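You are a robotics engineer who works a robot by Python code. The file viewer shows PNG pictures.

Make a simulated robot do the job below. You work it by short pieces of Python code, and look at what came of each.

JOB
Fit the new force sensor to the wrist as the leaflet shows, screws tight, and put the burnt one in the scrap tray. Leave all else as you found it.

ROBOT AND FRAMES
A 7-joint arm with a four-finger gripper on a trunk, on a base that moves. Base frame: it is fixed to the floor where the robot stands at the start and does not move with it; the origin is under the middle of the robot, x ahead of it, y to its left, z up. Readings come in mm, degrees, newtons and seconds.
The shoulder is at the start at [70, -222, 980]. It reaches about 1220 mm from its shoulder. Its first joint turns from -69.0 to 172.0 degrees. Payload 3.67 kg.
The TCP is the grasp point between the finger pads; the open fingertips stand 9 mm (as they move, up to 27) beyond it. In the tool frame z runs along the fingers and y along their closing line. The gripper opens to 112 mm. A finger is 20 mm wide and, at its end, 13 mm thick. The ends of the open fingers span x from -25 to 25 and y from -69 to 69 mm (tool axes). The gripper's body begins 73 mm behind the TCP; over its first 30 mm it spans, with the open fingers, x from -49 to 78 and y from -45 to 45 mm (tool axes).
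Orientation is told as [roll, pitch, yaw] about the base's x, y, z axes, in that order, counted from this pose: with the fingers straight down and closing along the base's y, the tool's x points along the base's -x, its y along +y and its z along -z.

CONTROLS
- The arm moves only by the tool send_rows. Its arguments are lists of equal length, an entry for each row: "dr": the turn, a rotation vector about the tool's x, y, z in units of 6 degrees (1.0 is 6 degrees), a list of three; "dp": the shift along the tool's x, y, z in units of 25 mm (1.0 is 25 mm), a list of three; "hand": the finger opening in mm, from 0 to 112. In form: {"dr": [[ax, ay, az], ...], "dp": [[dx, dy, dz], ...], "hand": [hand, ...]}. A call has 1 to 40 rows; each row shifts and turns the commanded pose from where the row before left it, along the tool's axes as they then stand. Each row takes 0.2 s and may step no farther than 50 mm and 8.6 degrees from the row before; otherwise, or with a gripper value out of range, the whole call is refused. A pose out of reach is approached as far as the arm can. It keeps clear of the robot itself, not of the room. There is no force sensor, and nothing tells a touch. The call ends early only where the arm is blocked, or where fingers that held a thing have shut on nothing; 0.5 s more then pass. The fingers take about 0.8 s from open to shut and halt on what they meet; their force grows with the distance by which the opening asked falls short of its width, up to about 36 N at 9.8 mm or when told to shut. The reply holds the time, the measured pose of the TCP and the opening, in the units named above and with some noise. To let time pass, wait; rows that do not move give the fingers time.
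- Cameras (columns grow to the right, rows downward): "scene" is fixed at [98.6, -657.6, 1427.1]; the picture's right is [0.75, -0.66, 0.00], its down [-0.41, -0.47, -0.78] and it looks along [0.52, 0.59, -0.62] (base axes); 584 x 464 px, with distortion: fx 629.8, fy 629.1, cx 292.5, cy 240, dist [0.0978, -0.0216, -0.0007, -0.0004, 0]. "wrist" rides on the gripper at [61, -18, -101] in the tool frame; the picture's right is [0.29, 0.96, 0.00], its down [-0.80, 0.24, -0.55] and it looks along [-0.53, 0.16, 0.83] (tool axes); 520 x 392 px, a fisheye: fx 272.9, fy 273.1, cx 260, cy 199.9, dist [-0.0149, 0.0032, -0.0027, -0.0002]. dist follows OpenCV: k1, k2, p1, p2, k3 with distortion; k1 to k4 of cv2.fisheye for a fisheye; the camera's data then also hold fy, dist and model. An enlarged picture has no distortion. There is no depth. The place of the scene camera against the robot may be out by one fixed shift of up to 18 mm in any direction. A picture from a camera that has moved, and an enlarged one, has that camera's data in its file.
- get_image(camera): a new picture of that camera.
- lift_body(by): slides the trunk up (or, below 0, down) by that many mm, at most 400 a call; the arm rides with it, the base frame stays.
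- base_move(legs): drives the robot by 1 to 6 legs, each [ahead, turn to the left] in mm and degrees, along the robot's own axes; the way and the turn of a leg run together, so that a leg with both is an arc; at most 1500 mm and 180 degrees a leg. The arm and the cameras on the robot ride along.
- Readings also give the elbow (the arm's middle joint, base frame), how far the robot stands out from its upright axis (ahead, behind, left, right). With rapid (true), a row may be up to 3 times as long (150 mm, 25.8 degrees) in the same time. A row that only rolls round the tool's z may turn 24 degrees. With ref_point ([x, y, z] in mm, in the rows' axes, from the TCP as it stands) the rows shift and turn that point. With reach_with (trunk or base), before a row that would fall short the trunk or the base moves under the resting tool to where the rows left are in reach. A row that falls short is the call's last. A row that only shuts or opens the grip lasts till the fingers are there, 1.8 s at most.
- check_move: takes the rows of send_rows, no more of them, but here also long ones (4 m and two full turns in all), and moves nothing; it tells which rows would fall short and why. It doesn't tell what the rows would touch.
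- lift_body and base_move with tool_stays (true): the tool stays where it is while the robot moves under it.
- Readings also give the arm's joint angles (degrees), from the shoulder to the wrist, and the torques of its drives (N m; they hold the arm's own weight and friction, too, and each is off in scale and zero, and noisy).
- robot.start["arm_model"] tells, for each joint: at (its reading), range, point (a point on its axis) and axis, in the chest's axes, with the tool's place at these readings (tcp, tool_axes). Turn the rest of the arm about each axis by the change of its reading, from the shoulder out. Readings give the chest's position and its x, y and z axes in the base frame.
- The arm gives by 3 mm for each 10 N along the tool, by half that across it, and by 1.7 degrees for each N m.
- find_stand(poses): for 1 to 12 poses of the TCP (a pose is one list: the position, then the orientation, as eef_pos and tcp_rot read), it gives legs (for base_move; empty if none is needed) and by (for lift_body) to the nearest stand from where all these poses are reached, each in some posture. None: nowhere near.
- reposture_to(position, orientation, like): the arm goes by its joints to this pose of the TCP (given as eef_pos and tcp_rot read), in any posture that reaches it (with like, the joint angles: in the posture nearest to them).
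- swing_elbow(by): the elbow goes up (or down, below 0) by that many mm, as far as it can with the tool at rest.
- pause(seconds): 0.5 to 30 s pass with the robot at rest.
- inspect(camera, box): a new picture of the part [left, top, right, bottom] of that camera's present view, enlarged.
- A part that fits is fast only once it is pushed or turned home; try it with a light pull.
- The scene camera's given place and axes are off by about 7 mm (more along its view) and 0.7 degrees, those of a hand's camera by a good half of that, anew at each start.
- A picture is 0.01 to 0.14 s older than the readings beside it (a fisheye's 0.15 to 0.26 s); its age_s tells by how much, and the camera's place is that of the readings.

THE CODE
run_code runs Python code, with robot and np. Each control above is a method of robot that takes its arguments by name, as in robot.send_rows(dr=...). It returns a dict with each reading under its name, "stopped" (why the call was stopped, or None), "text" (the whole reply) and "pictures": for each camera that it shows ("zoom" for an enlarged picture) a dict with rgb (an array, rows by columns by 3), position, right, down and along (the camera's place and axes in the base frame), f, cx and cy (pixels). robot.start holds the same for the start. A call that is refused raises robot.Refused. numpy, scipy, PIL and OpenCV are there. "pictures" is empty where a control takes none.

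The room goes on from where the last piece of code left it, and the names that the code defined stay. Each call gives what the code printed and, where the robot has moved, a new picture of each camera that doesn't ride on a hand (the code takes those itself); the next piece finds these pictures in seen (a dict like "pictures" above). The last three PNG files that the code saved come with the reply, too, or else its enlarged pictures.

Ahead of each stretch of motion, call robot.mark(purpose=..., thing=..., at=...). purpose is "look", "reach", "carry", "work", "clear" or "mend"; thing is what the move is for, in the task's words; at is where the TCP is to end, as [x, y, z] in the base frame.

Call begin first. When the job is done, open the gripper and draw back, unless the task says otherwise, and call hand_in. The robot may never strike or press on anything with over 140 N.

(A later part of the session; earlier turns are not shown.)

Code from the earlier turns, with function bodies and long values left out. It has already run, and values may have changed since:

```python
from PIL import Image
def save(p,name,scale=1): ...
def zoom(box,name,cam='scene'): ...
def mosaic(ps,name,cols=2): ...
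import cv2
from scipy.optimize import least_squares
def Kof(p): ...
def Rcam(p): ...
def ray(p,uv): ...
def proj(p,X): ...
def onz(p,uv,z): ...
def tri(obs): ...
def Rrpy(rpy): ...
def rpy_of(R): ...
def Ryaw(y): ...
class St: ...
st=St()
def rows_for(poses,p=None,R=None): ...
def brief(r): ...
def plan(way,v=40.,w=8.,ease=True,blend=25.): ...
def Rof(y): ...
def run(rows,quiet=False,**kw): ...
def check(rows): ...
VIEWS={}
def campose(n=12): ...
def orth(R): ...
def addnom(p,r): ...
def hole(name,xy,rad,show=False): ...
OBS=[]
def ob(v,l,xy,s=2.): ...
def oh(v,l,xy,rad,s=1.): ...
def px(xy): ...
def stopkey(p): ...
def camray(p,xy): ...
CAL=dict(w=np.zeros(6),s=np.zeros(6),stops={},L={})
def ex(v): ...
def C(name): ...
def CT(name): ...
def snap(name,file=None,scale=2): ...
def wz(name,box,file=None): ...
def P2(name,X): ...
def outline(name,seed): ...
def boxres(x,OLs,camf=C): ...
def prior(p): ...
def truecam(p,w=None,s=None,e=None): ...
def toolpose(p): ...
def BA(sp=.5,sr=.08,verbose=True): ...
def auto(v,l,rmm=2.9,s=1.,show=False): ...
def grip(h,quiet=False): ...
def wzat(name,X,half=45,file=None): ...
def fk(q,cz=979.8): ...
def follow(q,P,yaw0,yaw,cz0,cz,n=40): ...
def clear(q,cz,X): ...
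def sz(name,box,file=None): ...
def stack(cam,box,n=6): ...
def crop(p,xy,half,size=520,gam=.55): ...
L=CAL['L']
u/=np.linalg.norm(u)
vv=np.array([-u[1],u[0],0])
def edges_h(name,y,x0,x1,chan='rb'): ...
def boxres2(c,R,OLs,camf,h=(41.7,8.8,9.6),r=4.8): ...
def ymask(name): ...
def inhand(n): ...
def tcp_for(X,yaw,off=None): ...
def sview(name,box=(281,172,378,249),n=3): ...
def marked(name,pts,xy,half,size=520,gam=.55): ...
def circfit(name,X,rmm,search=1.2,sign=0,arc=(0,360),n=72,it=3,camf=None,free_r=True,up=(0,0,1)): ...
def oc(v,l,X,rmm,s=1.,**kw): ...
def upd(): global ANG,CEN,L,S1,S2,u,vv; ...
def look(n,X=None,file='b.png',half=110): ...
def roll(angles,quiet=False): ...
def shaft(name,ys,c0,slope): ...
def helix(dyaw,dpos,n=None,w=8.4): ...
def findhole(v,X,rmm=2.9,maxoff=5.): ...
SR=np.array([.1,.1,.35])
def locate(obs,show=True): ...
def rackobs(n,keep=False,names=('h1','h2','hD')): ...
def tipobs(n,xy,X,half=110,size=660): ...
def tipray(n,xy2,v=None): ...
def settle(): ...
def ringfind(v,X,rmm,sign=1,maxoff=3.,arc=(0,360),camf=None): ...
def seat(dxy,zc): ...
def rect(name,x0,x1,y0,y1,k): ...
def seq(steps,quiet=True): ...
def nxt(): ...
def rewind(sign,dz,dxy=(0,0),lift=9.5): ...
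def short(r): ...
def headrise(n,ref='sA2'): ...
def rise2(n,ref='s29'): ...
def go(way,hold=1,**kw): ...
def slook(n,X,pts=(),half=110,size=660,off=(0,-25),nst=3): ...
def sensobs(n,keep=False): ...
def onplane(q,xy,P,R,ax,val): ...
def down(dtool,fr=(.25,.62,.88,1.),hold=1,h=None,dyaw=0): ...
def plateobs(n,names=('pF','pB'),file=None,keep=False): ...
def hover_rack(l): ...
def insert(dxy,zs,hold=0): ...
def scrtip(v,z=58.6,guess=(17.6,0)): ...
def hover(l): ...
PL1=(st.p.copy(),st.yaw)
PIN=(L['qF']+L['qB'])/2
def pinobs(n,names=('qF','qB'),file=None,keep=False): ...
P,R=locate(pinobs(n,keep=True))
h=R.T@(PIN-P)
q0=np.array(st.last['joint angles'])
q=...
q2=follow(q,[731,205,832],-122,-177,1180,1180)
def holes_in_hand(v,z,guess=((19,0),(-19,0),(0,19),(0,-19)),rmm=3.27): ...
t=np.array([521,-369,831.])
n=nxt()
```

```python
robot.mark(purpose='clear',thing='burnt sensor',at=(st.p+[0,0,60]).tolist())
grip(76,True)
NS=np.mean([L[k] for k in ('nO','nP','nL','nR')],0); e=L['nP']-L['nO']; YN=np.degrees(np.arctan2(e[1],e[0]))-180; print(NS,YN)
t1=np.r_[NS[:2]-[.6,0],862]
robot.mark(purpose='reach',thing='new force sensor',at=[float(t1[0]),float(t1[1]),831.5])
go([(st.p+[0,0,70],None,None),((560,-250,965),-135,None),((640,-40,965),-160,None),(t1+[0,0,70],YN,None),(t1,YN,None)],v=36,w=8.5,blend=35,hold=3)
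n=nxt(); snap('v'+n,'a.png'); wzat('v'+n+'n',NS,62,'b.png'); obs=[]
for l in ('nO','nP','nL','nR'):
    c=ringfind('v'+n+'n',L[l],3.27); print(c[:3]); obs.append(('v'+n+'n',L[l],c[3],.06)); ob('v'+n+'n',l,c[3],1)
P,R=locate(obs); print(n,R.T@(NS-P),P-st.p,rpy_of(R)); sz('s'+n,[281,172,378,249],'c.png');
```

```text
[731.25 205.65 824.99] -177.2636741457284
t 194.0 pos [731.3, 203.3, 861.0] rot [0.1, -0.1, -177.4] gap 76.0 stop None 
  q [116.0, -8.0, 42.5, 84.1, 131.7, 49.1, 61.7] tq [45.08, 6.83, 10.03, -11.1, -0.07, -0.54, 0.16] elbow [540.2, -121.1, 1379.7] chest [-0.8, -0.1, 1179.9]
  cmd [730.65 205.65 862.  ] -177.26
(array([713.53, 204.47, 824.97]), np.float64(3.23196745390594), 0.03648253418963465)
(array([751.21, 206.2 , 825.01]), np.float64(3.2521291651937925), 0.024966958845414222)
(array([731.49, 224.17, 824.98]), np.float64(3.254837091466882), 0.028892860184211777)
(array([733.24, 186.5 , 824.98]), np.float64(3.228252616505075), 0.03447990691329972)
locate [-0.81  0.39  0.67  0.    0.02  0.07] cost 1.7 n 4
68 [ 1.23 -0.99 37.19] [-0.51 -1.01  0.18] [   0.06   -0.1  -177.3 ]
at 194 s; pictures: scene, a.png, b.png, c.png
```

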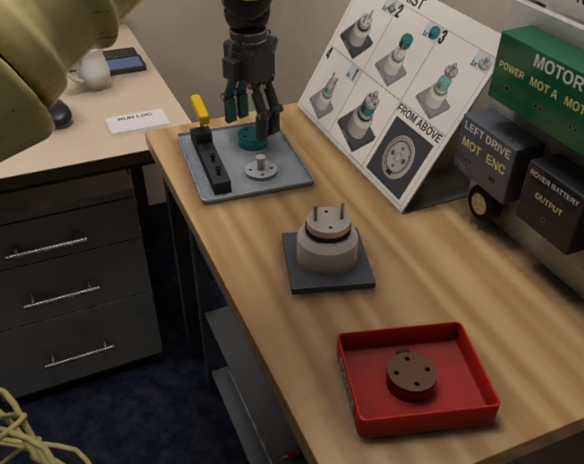

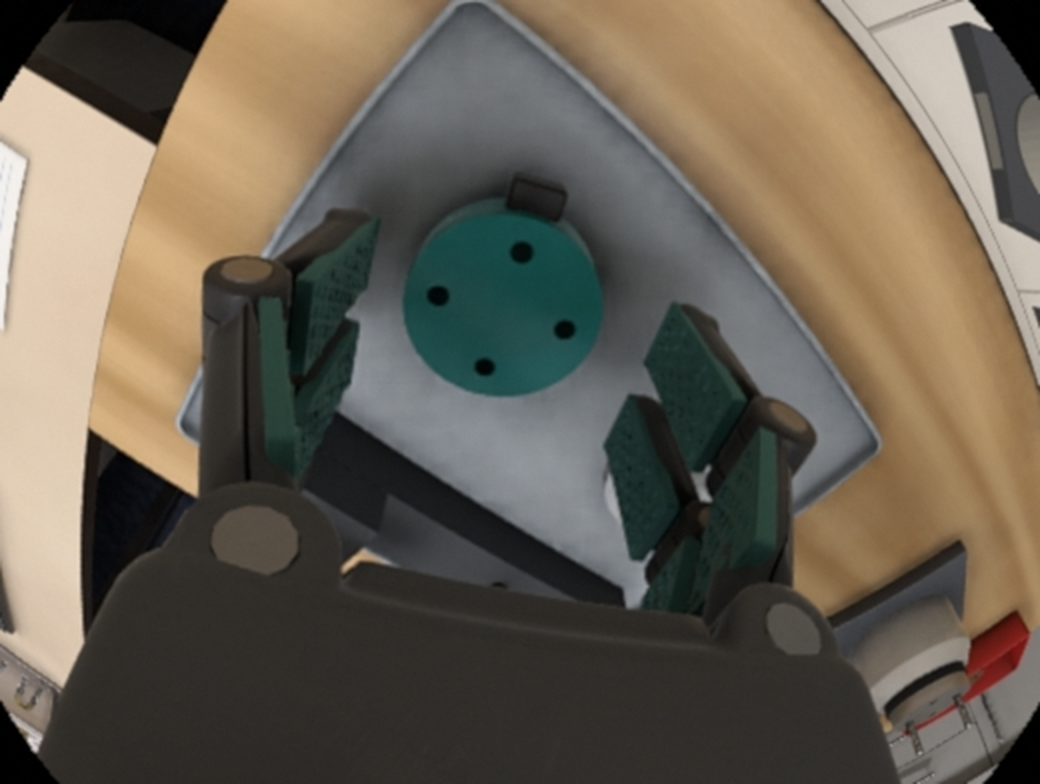

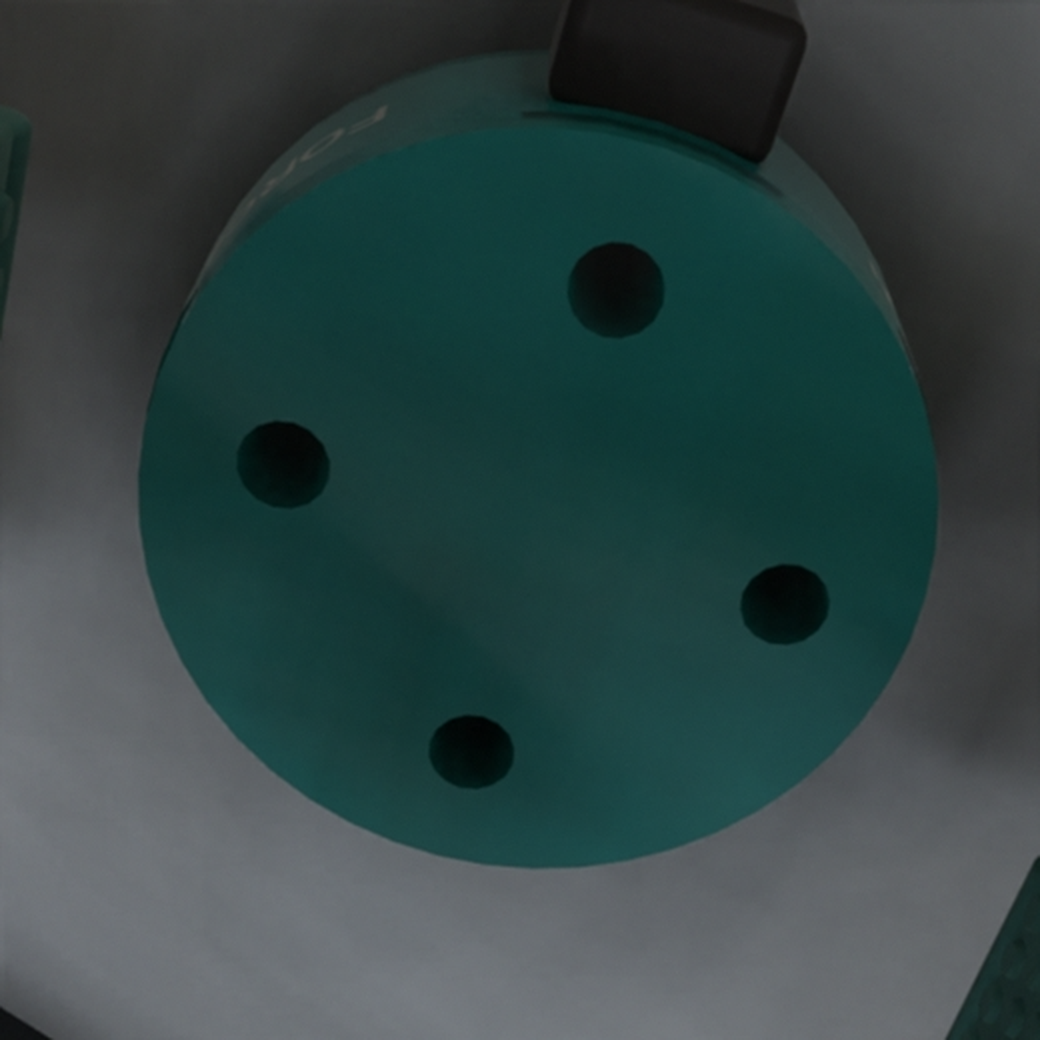

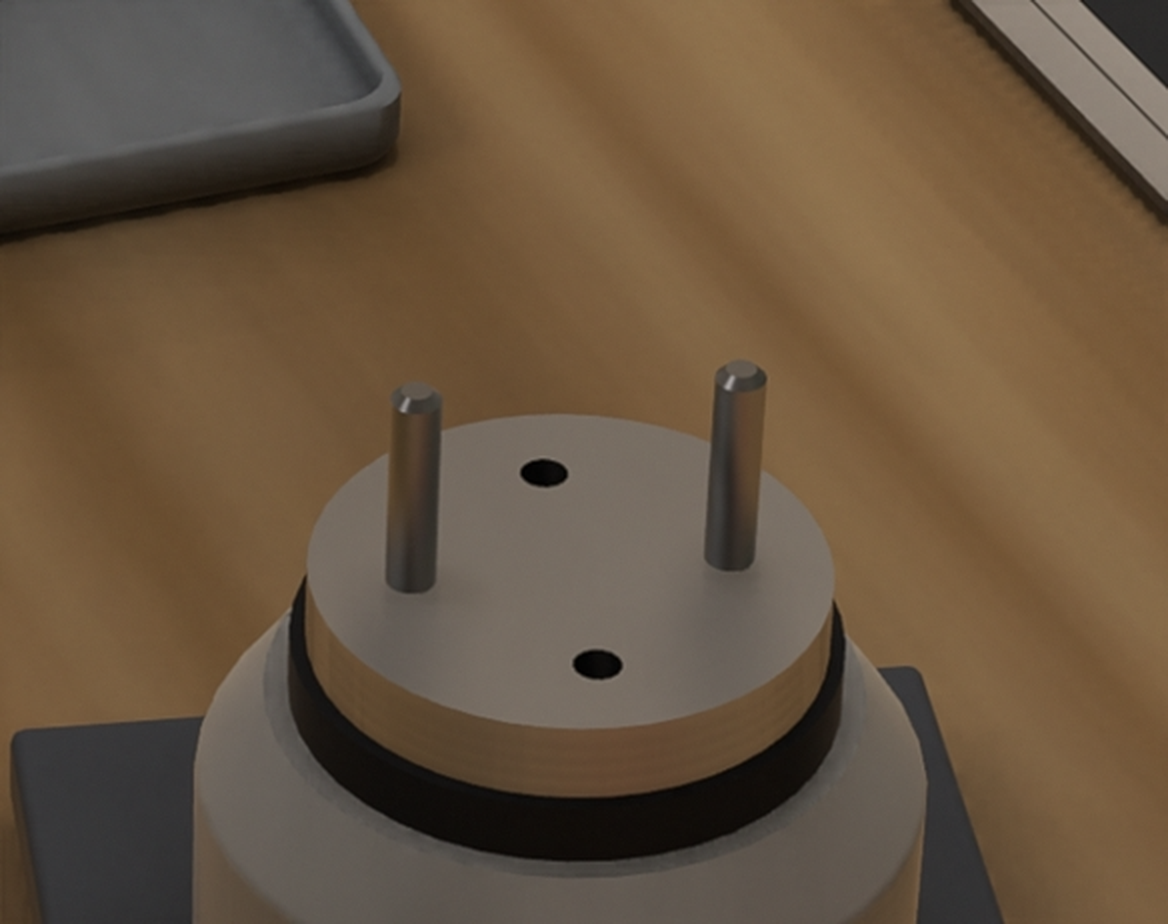

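```python
down([.8,-.6,30.7],hold=0,h=72)
run([(st.p,st.yaw,62),(st.p,st.yaw,46)])
n=nxt(); wz('v'+n+'h',[165,90,335,240]); NEW=holes_in_hand('v'+n+'h',6.4)
OBS[:]=[o for o in OBS if o[0]!='s61']; ob('s68','qF',(416.5,391.5),1.5);ob('s68','qB',(741.3,369),1.5)
BA(sr=SR,verbose=False); upd(); PIN=(L['qF']+L['qB'])/2; AP=np.degrees(np.arctan2(*(L['qB']-L['qF'])[1::-1]))
y=AP+NEW[5]; t=tcp_for(PIN+[.6,.5,4],y,NEW[:3]+[0,0,22]); print(PIN,AP,t)
robot.mark(purpose='carry',thing='new force sensor',at=(t-[0,0,31]).tolist())
go([(st.p+[0,0,60],None,None),((690,90,950),-135,None),(t+[8,30,30],y,None),(t+[0,0,24],y,None),(t,y,None)],v=30,w=8.5,blend=25,hold=3)
n=nxt(); snap('v'+n); wz('v'+n+'h',[165,90,335,240]); NEW=holes_in_hand('v'+n+'h',6.4); wz('v'+n+'c',[170,25,355,200],'a.png'); sz('s'+n,[281,172,378,249],'b.png'); print(n)
```

```text
t 195.2 pos [731.5, 204.5, 830.4] rot [0.1, -0.1, -177.4] gap 72.0 stop None 
  q [113.5, -8.9, 41.4, 83.0, 130.6, 47.7, 62.2] tq [45.12, 5.83, 10.07, -10.96, -0.01, -0.54, 0.17] elbow [548.5, -117.6, 1357.6] chest [-0.9, -0.1, 1179.9]
  cmd [731.42 206.28 831.3 ] -177.26
t 196.2 pos [731.5, 204.7, 831.0] rot [0.1, -0.1, -177.4] gap 56.7 stop None 
  q [113.6, -8.9, 41.5, 83.0, 130.6, 47.7, 62.2] tq [45.36, 7.03, 10.86, -12.06, 0.02, -0.49, 0.19] elbow [549.6, -116.3, 1358.1] chest [-0.9, -0.1, 1179.8]
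  cmd [731.42 206.28 831.3 ] -177.26
   (array([18.56,  0.17,  6.4 ]), np.float64(3.2594099896286766), 0.02788317693374953)
   (array([-19.32,   0.17,   6.4 ]), np.float64(3.2128612690769414), 0.04481616199545346)
   (array([-0.39, 19.14,  6.4 ]), np.float64(3.2359296444988286), 0.03686816583776453)
   (array([ -0.41, -18.79,   6.4 ]), np.float64(3.248553743710244), 0.03425324646189187)
in hand [-0.5   0.2   6.59  0.    0.12 -0.02] 0.1
cost 55.0 n 149 w [ 3.16  1.83 -4.29 -0.15  0.07 -0.33] +- [0.3  0.23 0.68 0.06 0.08 0.1 ] 
s [ -5.97  12.48 -16.08  -0.08  -0.41  -0.71] +- [1.68 1.02 1.97 0.08 0.08 0.09] g [24.79  4.93 34.77 22.38]
[ 599.06 -139.99  910.82] -33.97811278004679
[ 599.12 -140.03  907.8 ] -33.908711242017674 [ 599.2  -139.41  940.39]
t 201.3 pos [599.3, -139.3, 940.4] rot [-0.1, 0.0, -34.3] gap 56.7 stop None 
  q [122.0, 40.1, 49.4, 123.9, 101.3, 62.1, -73.4] tq [36.58, -10.52, 15.67, -5.51, 0.14, -0.35, 0.13] elbow [434.9, -536.5, 1377.7] chest [-0.8, -0.4, 1179.7]
  cmd [ 599.2  -139.41  940.39] -33.93
   (array([18.54,  0.15,  6.4 ]), np.float64(3.2487105051196132), 0.0306497961876131)
   (array([-19.3 ,   0.15,   6.4 ]), np.float64(3.204004979673647), 0.040951571957482)
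   (array([-0.38, 19.12,  6.4 ]), np.float64(3.232421371951097), 0.037835184946459766)
   (array([ -0.39, -18.8 ,   6.4 ]), np.float64(3.2492609609203713), 0.038246313796498566)
in hand [-0.54  0.19  6.66 -0.05  0.15 -0.03] 0.1
70
at 201 s; pictures: scene, a.png, b.png
```

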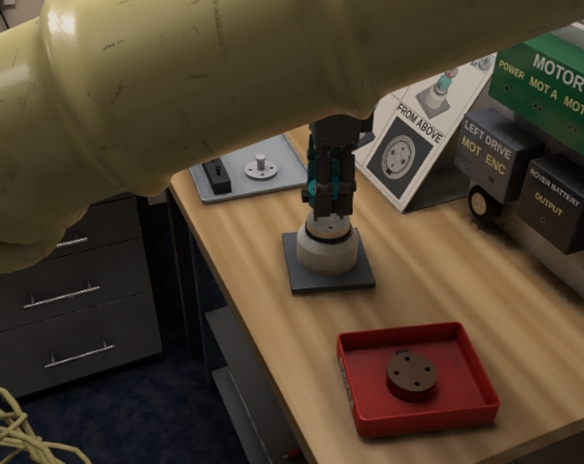

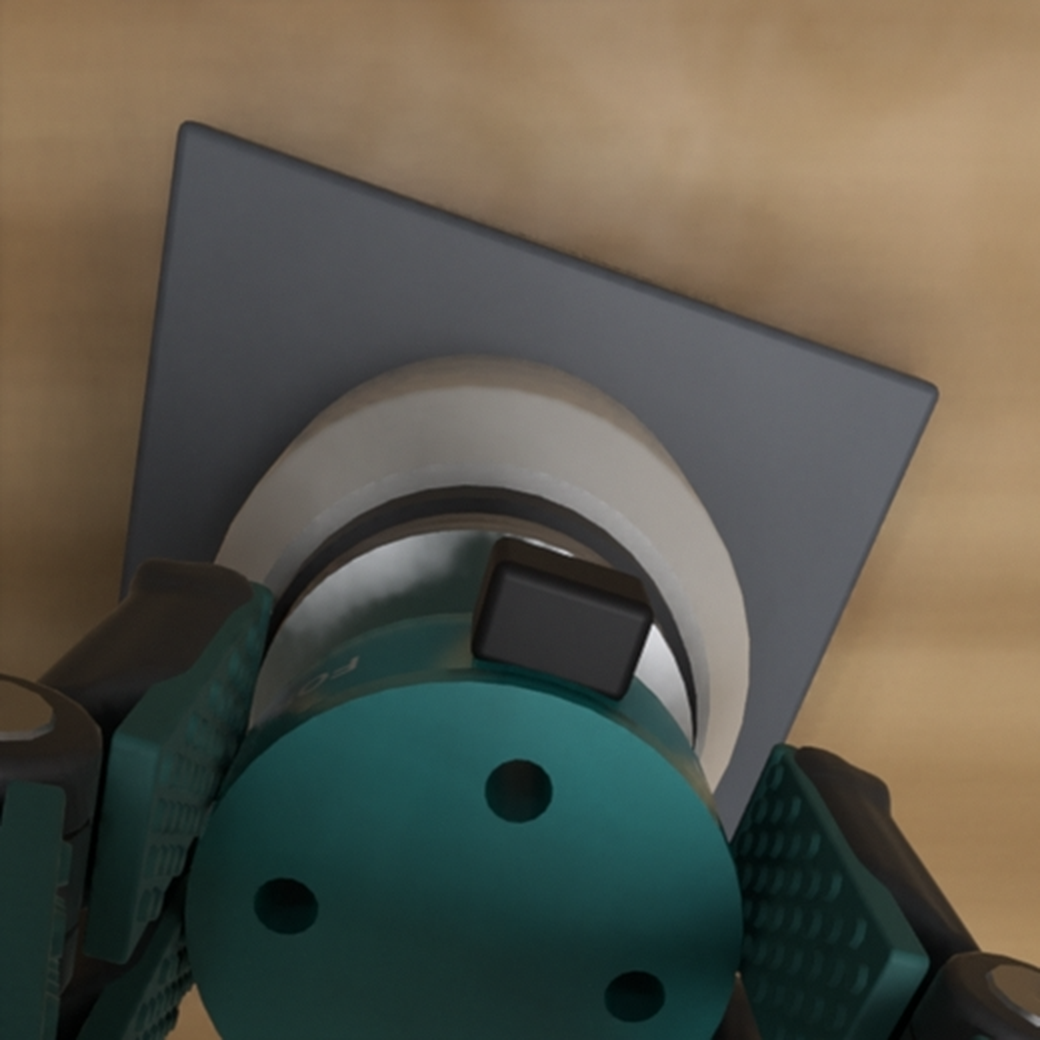

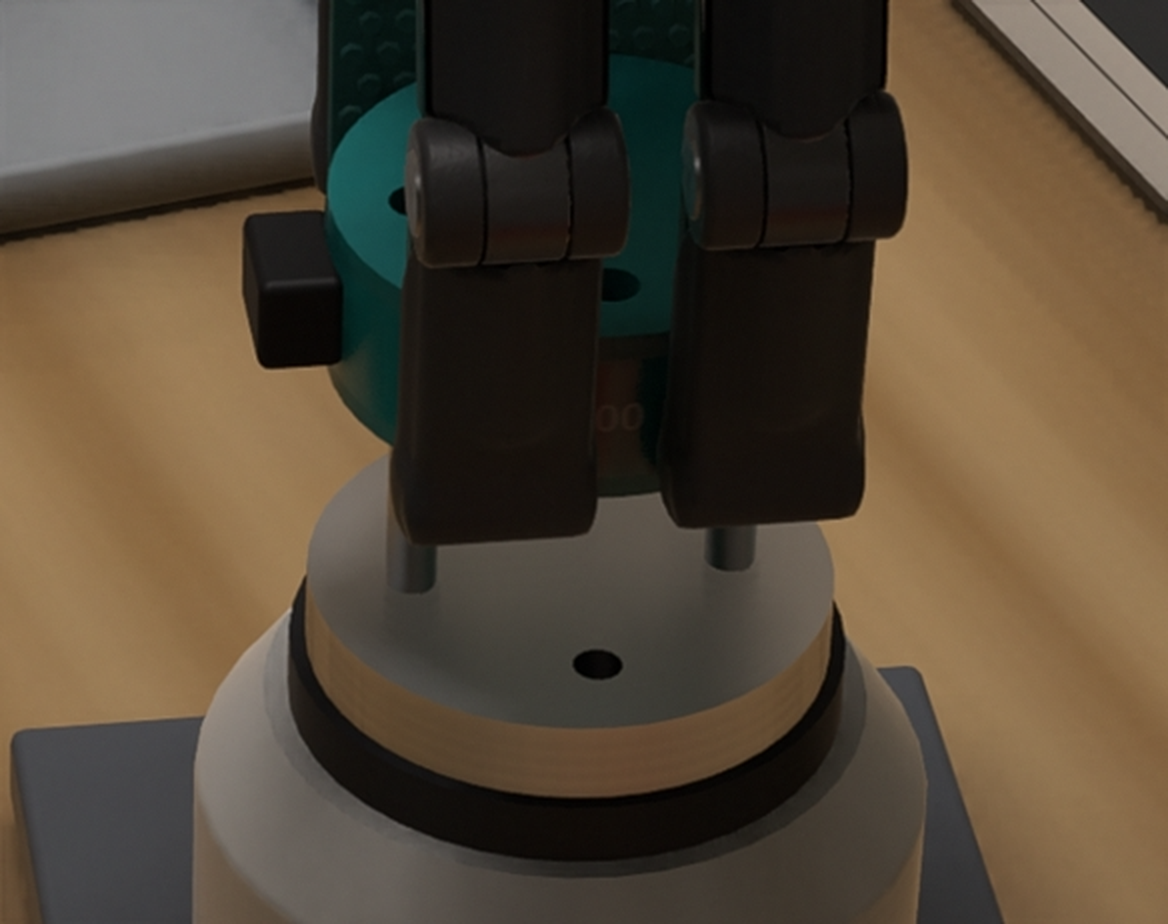

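```python
def edgesearch(v,X,N,sgn,search):
    q=C(v); A=VIEWS[v]['rgb'].astype(np.float32); g=np.sqrt(cv2.GaussianBlur(A[...,0],(0,0),.6)+4); s=np.linspace(-search,search,81)
    pts=X[:,None]+N[:,None]*s[None,:,None]; uv=proj(q,pts.reshape(-1,3)).reshape(len(X),81,2).astype(np.float32)
    val=cv2.remap(g,uv[...,0],uv[...,1],cv2.INTER_CUBIC); d=np.gradient(cv2.GaussianBlur(val,(9,1),2),axis=1)*sgn[:,None]; i=d.argmax(1)
    return pts[np.arange(len(X)),i],uv[np.arange(len(X)),i],d.max(1)/(s[1]-s[0])
q=C('v63c')
for z in (850,856,862,868): print(z,[round(float(np.linalg.norm((onz(q,px(xy),z)-PIN)[:2])),1) for xy in ((490,484),(283,650),(700,660),(400,508))])
for z in (835,845,855): print(z,[round(float(np.linalg.norm((onz(q,px(xy),z)-PIN)[:2])),1) for xy in ((490,386),(222,650),(758,670),(235,735),(737,775))])
X=[];N=[];G=[];K=[]
for s in np.linspace(-55,0,14):
    for sg in (1,-1): X.append(np.r_[PIN[:2],811]+u*s+vv*sg*65); N.append(vv*sg); G.append(1); K.append(0 if sg>0 else 1)
for s in np.linspace(-60,60,20): X.append(np.r_[PIN[:2],811]-u*60+vv*s); N.append(-u); G.append(1); K.append(2)
for a in list(np.arange(-56,-18,3))+list(np.arange(24,60,3)):
    d=-u*np.cos(np.radians(a))+vv*np.sin(np.radians(a)); X.append(np.r_[PIN[:2],863]+d*33.5); N.append(d); G.append(1); K.append(3 if a<0 else 4)
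X=np.array(X);EN=np.array(N);EG=np.array(G,float);EK=np.array(K)
EX,uv,sc=edgesearch('v63c',X,EN,EG,2.)
a=np.ascontiguousarray(cv2.resize(VIEWS['v63c']['rgb'].astype(np.uint8),None,fx=2,fy=2))
for p_ in uv: cv2.circle(a,tuple(((p_+.5)*2).astype(int).tolist()),2,(255,0,0),-1)
Image.fromarray(a).save('a.png')
def standloc(v,file=None):
    p=VIEWS[v]; CAL['stops'].pop(stopkey(p),None)
    for search in (2.5,.8):
        _,uv,sc=edgesearch(v,EX,EN,EG,search); rays=camray(p,(uv+.5)*2)
        def f(e):
            o,R=truecam(p,e=e); d=rays@R.T; Y=o+d*((EX[:,2]-o[2])/d[:,2])[:,None]
            return np.r_[((Y-EX)*EN).sum(1)/.15,e[:3]/.7,e[3:]/SR]
        so=least_squares(f,np.zeros(6),loss='soft_l1',f_scale=1.); CAL['stops'][stopkey(p)]=so.x
    print('standloc',so.x,'median res',[round(float(np.median(np.abs(so.fun[:-6][EK==k]))*.15),2) for k in range(5)])
    if file:
        a=np.ascontiguousarray(cv2.resize(p['rgb'].astype(np.uint8),None,fx=2,fy=2))
        for p_ in uv: cv2.circle(a,tuple(((p_+.5)*2).astype(int).tolist()),2,(255,0,0),-1)
        Image.fromarray(a).save(file)
    return toolpose(p)
def pinerr(P,R,Hh,th):
    out=[P+R@(Hh[:3]+ex(Hh[3:])@[s*19,0,th])-L[l] for s,l in ((1,'qF'),(-1,'qB'))]; print('hole-pin',out[0],out[1],'pose-cmd',P-st.p,rpy_of(R)); return np.mean(out,0),np.degrees((out[1]-out[0])@vv/38)
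P,R=standloc('v70c','b.png'); print(pinerr(P,R,NEW,22))
```

```text
850 [30.6, 34.0, 34.5, 30.4]
856 [31.8, 33.4, 33.8, 31.3]
862 [32.9, 32.8, 33.3, 32.2]
868 [34.0, 32.4, 32.8, 33.2]
835 [42.2, 46.9, 47.2, 48.8, 50.8]
845 [43.4, 44.8, 45.0, 45.6, 47.2]
855 [44.6, 43.0, 43.1, 42.6, 43.8]
standloc [-0.57 -0.26 -0.35  0.03 -0.03  0.11] median res [0.13, 0.05, 0.06, 0.04, 0.08]
hole-pin [-0.12  0.53  3.6 ] [-0.16  0.35  3.5 ] pose-cmd [-0.72 -0.01 -0.38] [ -0.12  -0.08 -34.2 ]
(array([-0.14,  0.44,  3.55]), np.float64(-0.2603247574806945))
at 201 s; pictures: a.png, b.png
```

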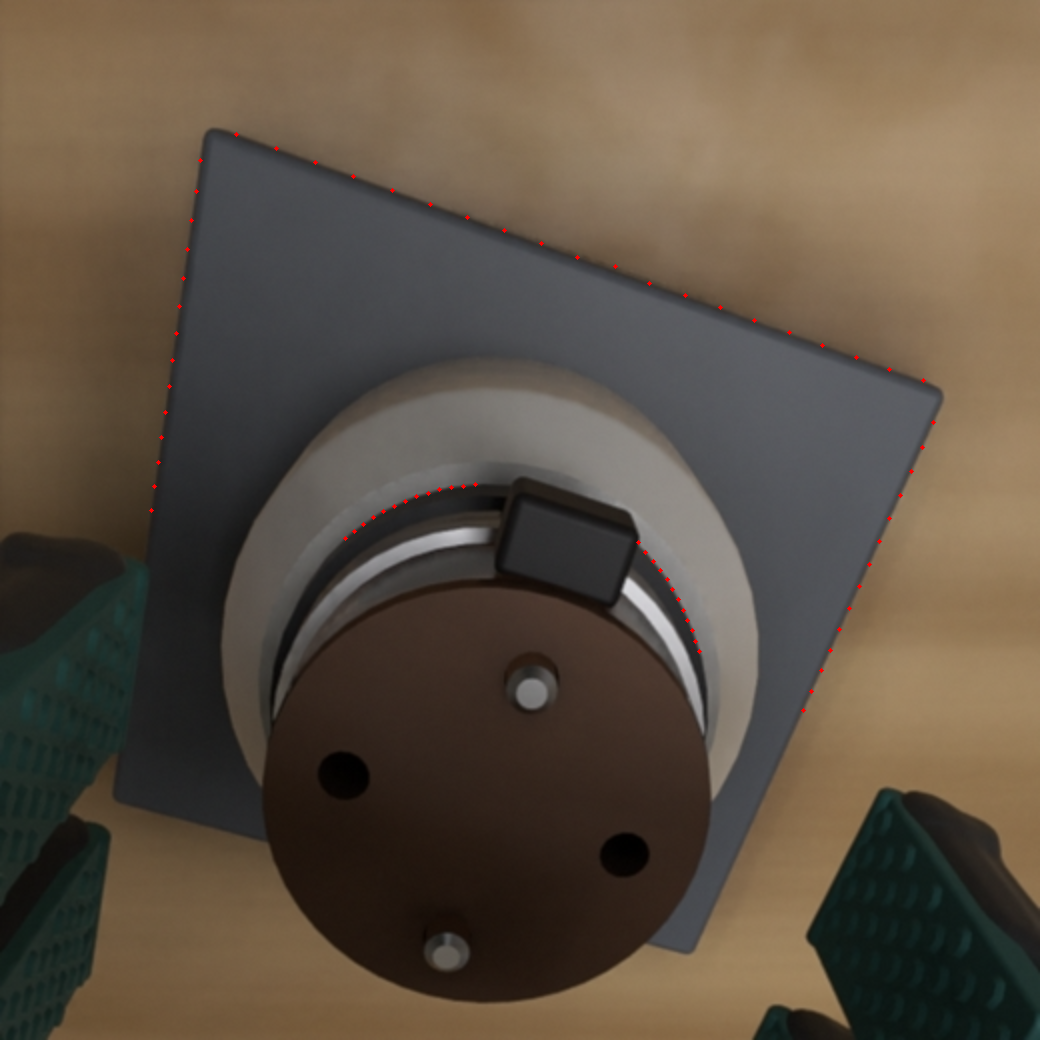

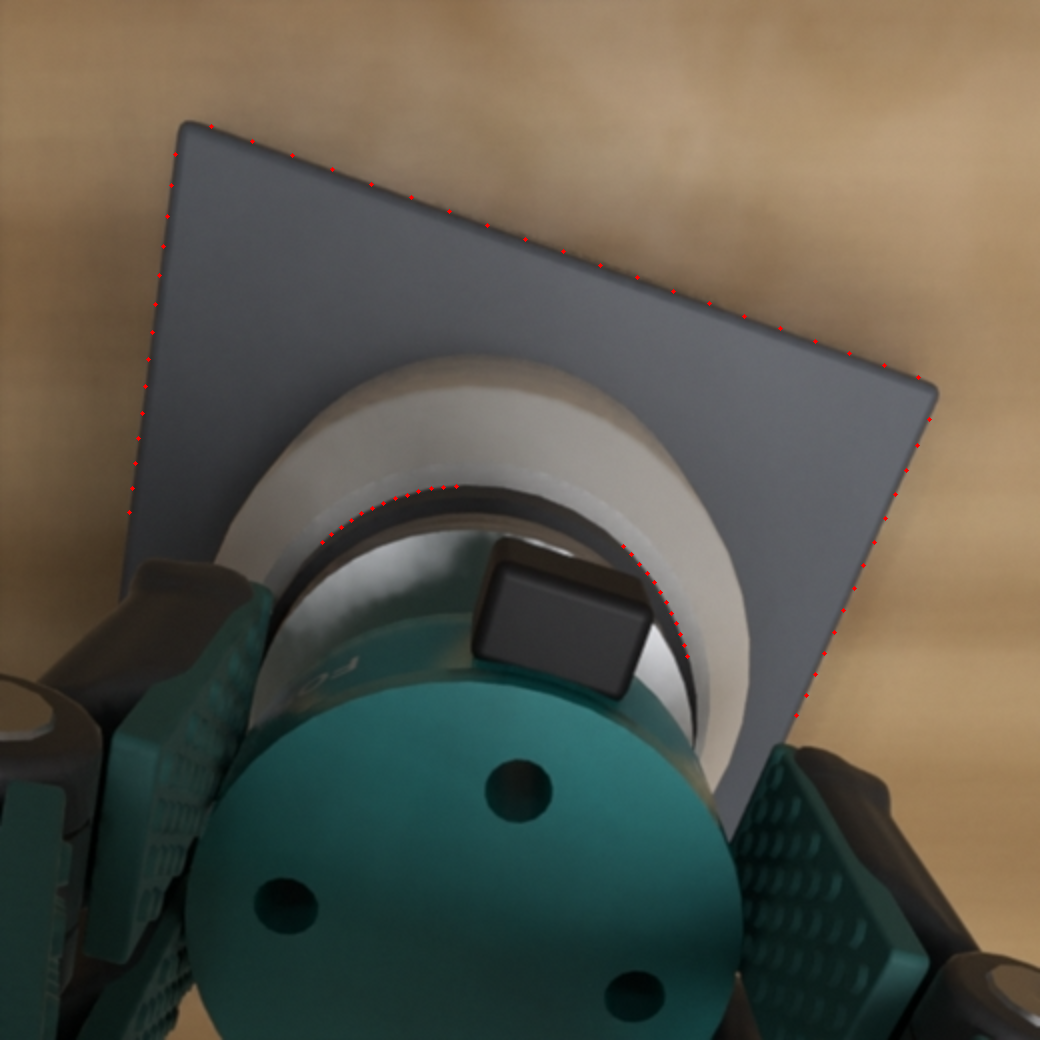

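```python
p0=st.p.copy(); y=st.yaw+.25
r=run([(p0+[.1,-.45,-z],y,st.hand) for z in (1.5,3.5,6,9.5)])
if r['eef_pos'][2]-st.p[2]<2.2:
    r=run([(p0+[.1,-.45,-z],y,st.hand) for z in (13,19,25,29.5,31.8,31.8)])
n=nxt(); snap('v'+n); wz('v'+n+'h',[165,90,335,240],'a.png'); sz('s'+n,[281,172,378,249],'b.png'); print(n)
```

```text
t 202.7 pos [599.4, -141.5, 931.6] rot [0.1, 0.0, -33.9] gap 56.7 stop None 
  q [121.4, 40.0, 49.0, 123.9, 100.4, 61.5, -73.5] tq [36.36, -10.41, 15.69, -5.72, 0.09, -0.46, 0.22] elbow [436.9, -533.3, 1376.1] chest [-1.0, -0.4, 1179.7]
  cmd [ 599.3  -139.86  930.89] -33.68
t 204.0 pos [598.9, -140.4, 908.1] rot [0.1, -0.1, -33.9] gap 56.7 stop None 
  q [119.8, 39.4, 48.0, 123.8, 98.3, 59.9, -72.5] tq [34.99, -9.43, 14.71, -4.44, 0.42, -0.4, 0.04] elbow [447.1, -531.2, 1367.2] chest [-0.9, -0.5, 1179.7]
  cmd [ 599.3  -139.86  908.59] -33.68
71
at 204 s; pictures: scene, a.png, b.png
```

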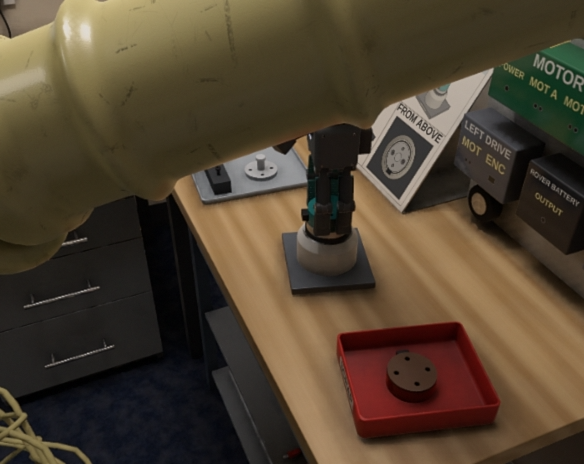

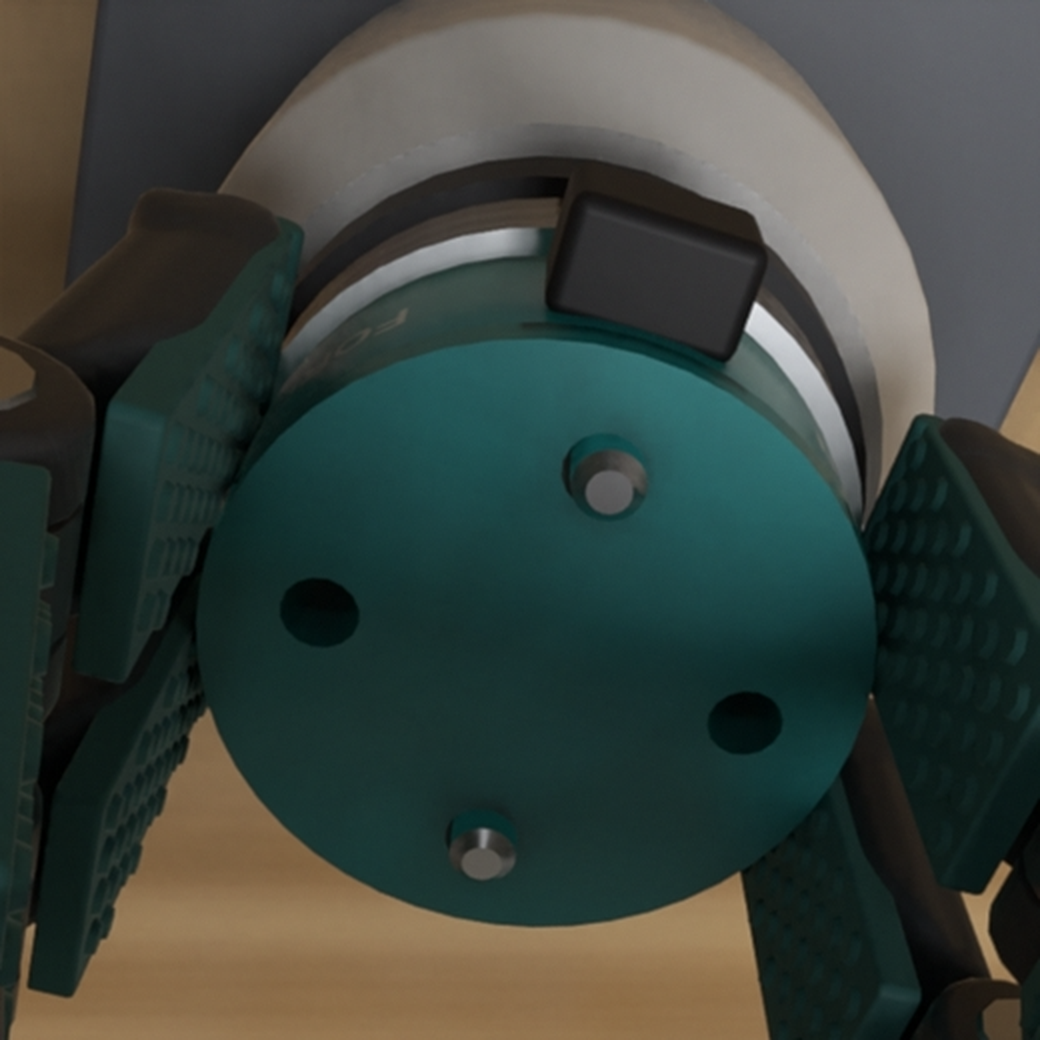

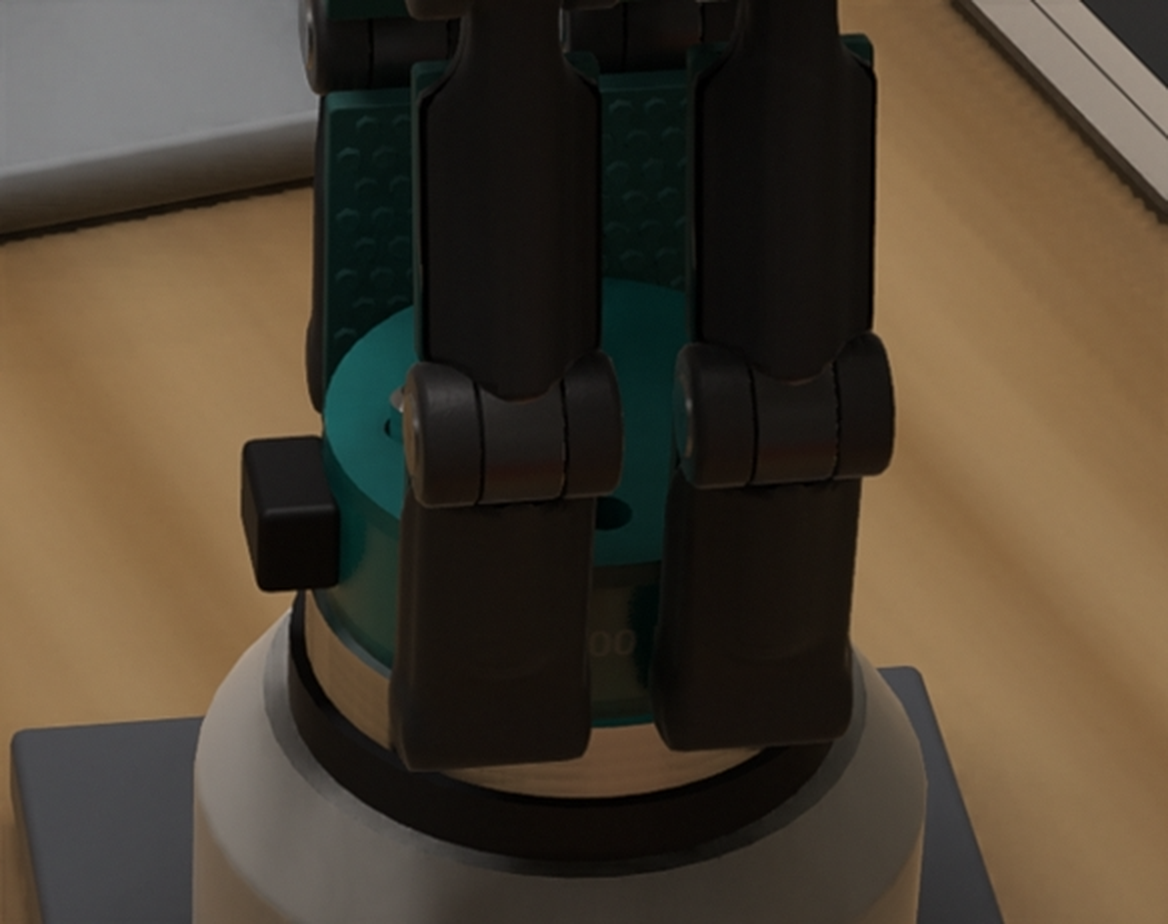

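```python
robot.mark(purpose='clear',thing='new force sensor',at=(st.p+[0,0,45]).tolist())
t=st.p+[.5,.2,0]; run([(t,st.yaw,46),(t,st.yaw,74)],True); 
if st.last['finger_gap']<68: grip(74,True)
t1=PL1[0]+[0,0,28]
robot.mark(purpose='reach',thing='adapter plate',at=PL1[0].tolist())
go([(st.p+[0,0,55],None,74),(t1+[-30,-100,75],PL1[1],50),(t1+[0,0,35],PL1[1],36),(t1,PL1[1],36)],v=32,blend=22,hold=3)
n=nxt(); snap('v'+n); PC=np.r_[PL1[0][:2],811.]; wzat('v'+n+'b',PC,55,'a.png'); P,R=toolpose('v'+n)
cs=[ringfind('v'+n+'b',PC+d,3.27,maxoff=3.5) for d in (-19*u,19*vv)]; print([c[:3] for c in cs])
pc=(cs[0][0]+19*u+cs[1][0]-19*vv)/2; print(n,pc,R.T@(pc-P),P-st.p); sz('s'+n,[281,172,378,249],'b.png');
```

```text
t 208.0 pos [678.4, 113.2, 874.7] rot [0.2, 0.0, -33.8] gap 36.2 stop None 
  q [109.4, 11.0, 57.1, 100.0, 106.2, 59.2, -67.2] tq [44.35, 0.65, 15.63, -5.74, -0.02, -0.48, 0.22] elbow [562.6, -290.6, 1334.9] chest [-1.0, -0.2, 1179.7]
  cmd [678.  115.  875.3] -34.02
[(array([661.68, 123.53, 811.  ]), np.float64(3.2578099351050223), 0.029506765238077826), (array([687.64, 129.89, 811.  ]), np.float64(3.2482589944874776), 0.030015893162291363)]
72 [677.23 113.52 811.  ] [ 0.78 -0.94 64.15] [ 0.25 -1.29 -0.14]
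at 208 s; pictures: scene, a.png, b.png
```

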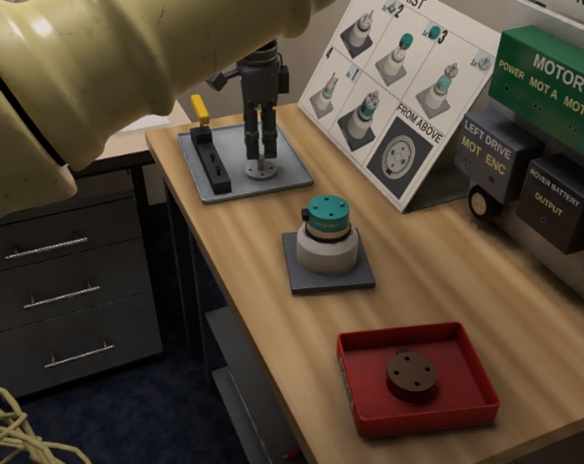

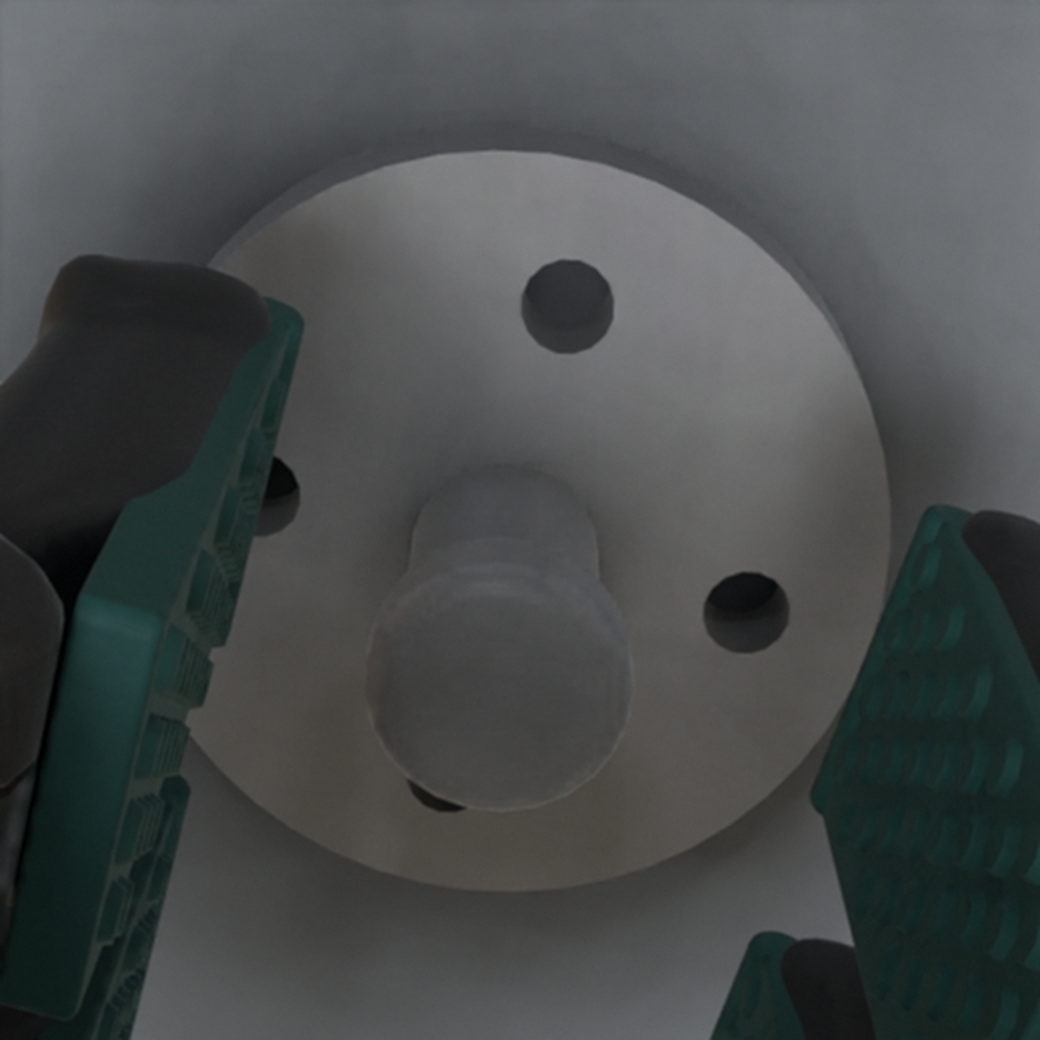

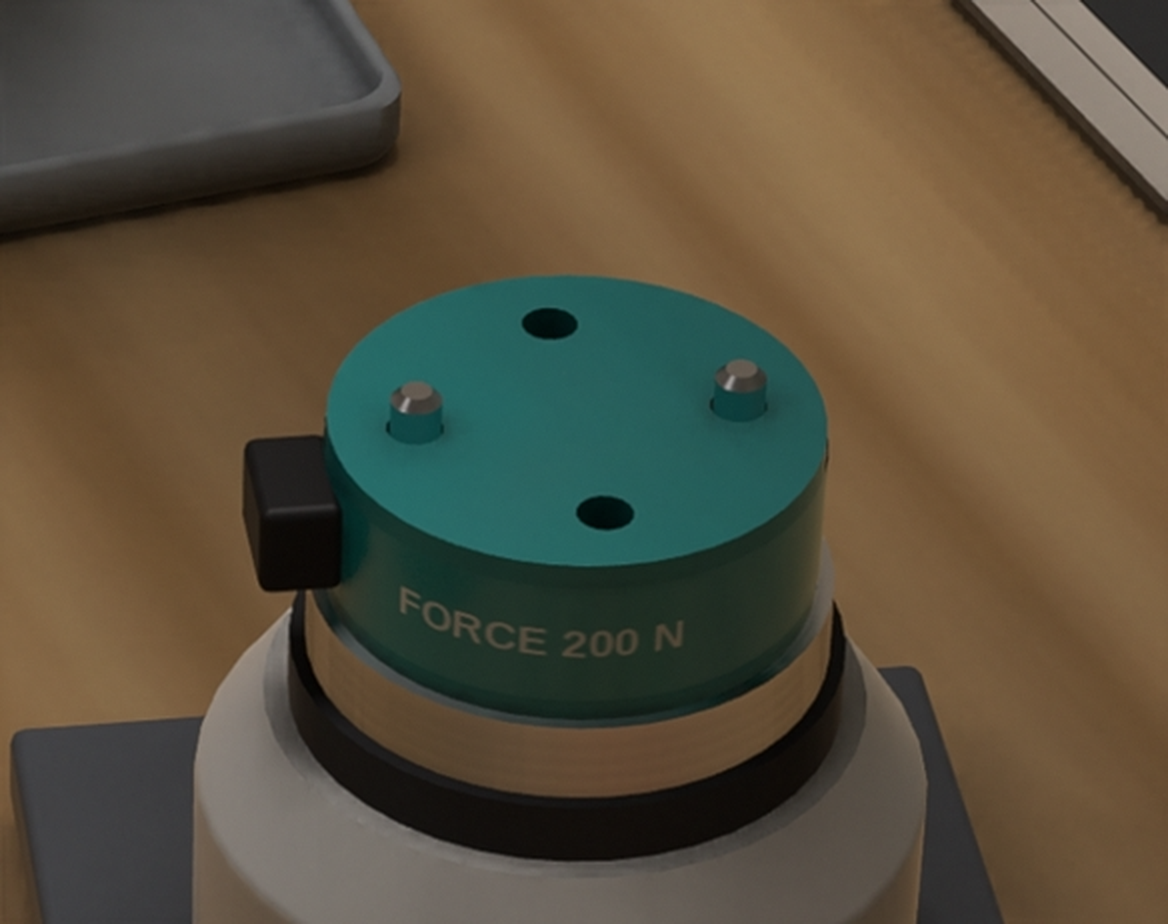

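```python
down([.6,-1.1,27],hold=0,h=32,dyaw=2.5)
grip(0)
n=nxt(); wz('v'+n+'h',[205,75,325,195])
def plate_in_hand(v,z=37.2):
    q=CT(v); c=ringfind(v,np.array([18.7,0,z]),3.27,camf=CT)
    # rim of the top face, front arc
    a=np.radians(np.arange(-55,48,2.5)); U=np.c_[np.cos(a),np.sin(a),0*a]; c0=np.array([c[0][0]-19,0.1,z]); s=np.linspace(-.9,.9,61)
    g=np.sqrt(cv2.GaussianBlur(VIEWS[v]['rgb'].astype(np.float32),(0,0),.6)+4); out=[]
    for dz in (0,8):
        pts=c0+[0,0,dz]+U[:,None]*(28.93+s)[None,:,None]; uv=proj(q,pts.reshape(-1,3)).reshape(len(a),61,2).astype(np.float32)
        m=np.linalg.norm(np.gradient(cv2.GaussianBlur(cv2.remap(g,uv[...,0],uv[...,1],cv2.INTER_CUBIC),(9,1),2),axis=1),axis=2); E=pts[np.arange(len(a)),m.argmax(1)]
        so=least_squares(lambda x:np.linalg.norm(E[:,:2]-x,axis=1)-28.93,c0[:2],loss='cauchy',f_scale=.1); out.append(so.x); print('  rim',dz,so.x,round(float(np.median(np.abs(so.fun))),3))
    cen=np.mean(out,0); e=c[0][:2]-cen; ang=np.degrees(np.arctan2(e[1],e[0])); print('  hole',c[:3],'r',np.linalg.norm(e),'ang',ang)
    return np.r_[cen,z,0,0,ang]
PH=plate_in_hand('v'+n+'h')
y=AP+PH[5]; t=tcp_for(PIN+[.7,.3,3.5],y,PH[:3]+[0,0,8])
robot.mark(purpose='carry',thing='adapter plate',at=(t-[0,0,8.5]).tolist())
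go([(st.p+[0,0,60],None,None),(t+[25,90,24],y,None),(t+[0,0,24],y,None),(t,y,None)],v=30,blend=22,hold=3)
n=nxt(); snap('v'+n); wz('v'+n+'h',[205,75,325,195],'a.png'); PH=plate_in_hand('v'+n+'h'); wz('v'+n+'c',[170,25,355,200]); sz('s'+n,[281,172,378,249],'b.png'); print(n)
P,R=standloc('v'+n+'c'); print(pinerr(P,R,PH,8))
```

```text
t 209.3 pos [676.7, 113.0, 848.7] rot [0.2, 0.1, -31.8] gap 31.3 stop None 
  q [107.6, 10.4, 56.1, 99.7, 104.3, 57.8, -68.2] tq [44.14, -0.08, 15.58, -6.69, 0.08, -0.46, 0.07] elbow [568.8, -286.6, 1321.6] chest [-1.0, -0.2, 1179.7]
  cmd [676.89 114.42 848.3 ] -31.52
t 209.8 pos [676.9, 112.9, 848.2] rot [0.2, 0.2, -31.4] gap 14.1 stop None 
  q [107.5, 10.5, 56.1, 99.7, 104.3, 57.8, -68.8] tq [44.24, 0.11, 16.44, -5.98, 0.08, -0.5, 0.21] elbow [568.3, -286.6, 1315.8] chest [-0.9, -0.2, 1179.7]
  cmd [676.89 114.42 848.3 ] -31.52
  rim 0 [-0.67  0.19] 0.038
  rim 8 [-0.65  0.32] 0.114
  hole (array([18.25,  0.05, 37.2 ]), np.float64(3.2937835528671253), 0.02271665826884961) r 18.909882360927323 ang -0.6320295690132225
t 213.3 pos [599.4, -139.2, 957.2] rot [0.2, 0.0, -34.7] gap 14.1 stop None 
  q [123.3, 40.6, 50.2, 124.1, 102.8, 63.2, -73.7] tq [35.1, -10.53, 15.68, -6.35, 0.09, -0.41, 0.07] elbow [429.3, -538.3, 1388.1] chest [-0.9, -0.5, 1180.2]
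  cmd [ 599.14 -139.56  956.5 ] -34.54
  rim 0 [-0.66  0.29] 0.022
  rim 8 [-0.76  0.26] 0.019
  hole (array([18.25, -0.24, 37.2 ]), np.float64(3.279172851559996), 0.026467383711794135) r 18.968311211885066 ang -1.5777805373122882
74
standloc [-0.88 -0.19 -0.35 -0.07  0.04  0.09] median res [0.05, 0.06, 0.07, 0.05, 0.05]
hole-pin [-0.45 -0.02  4.32] [-0.07  0.44  4.32] pose-cmd [-1.08 -0.05  0.82] [  0.01  -0.08 -34.6 ]
(array([-0.26,  0.21,  4.32]), np.float64(0.8877314261387157))
at 213 s; pictures: scene, a.png, b.png
```

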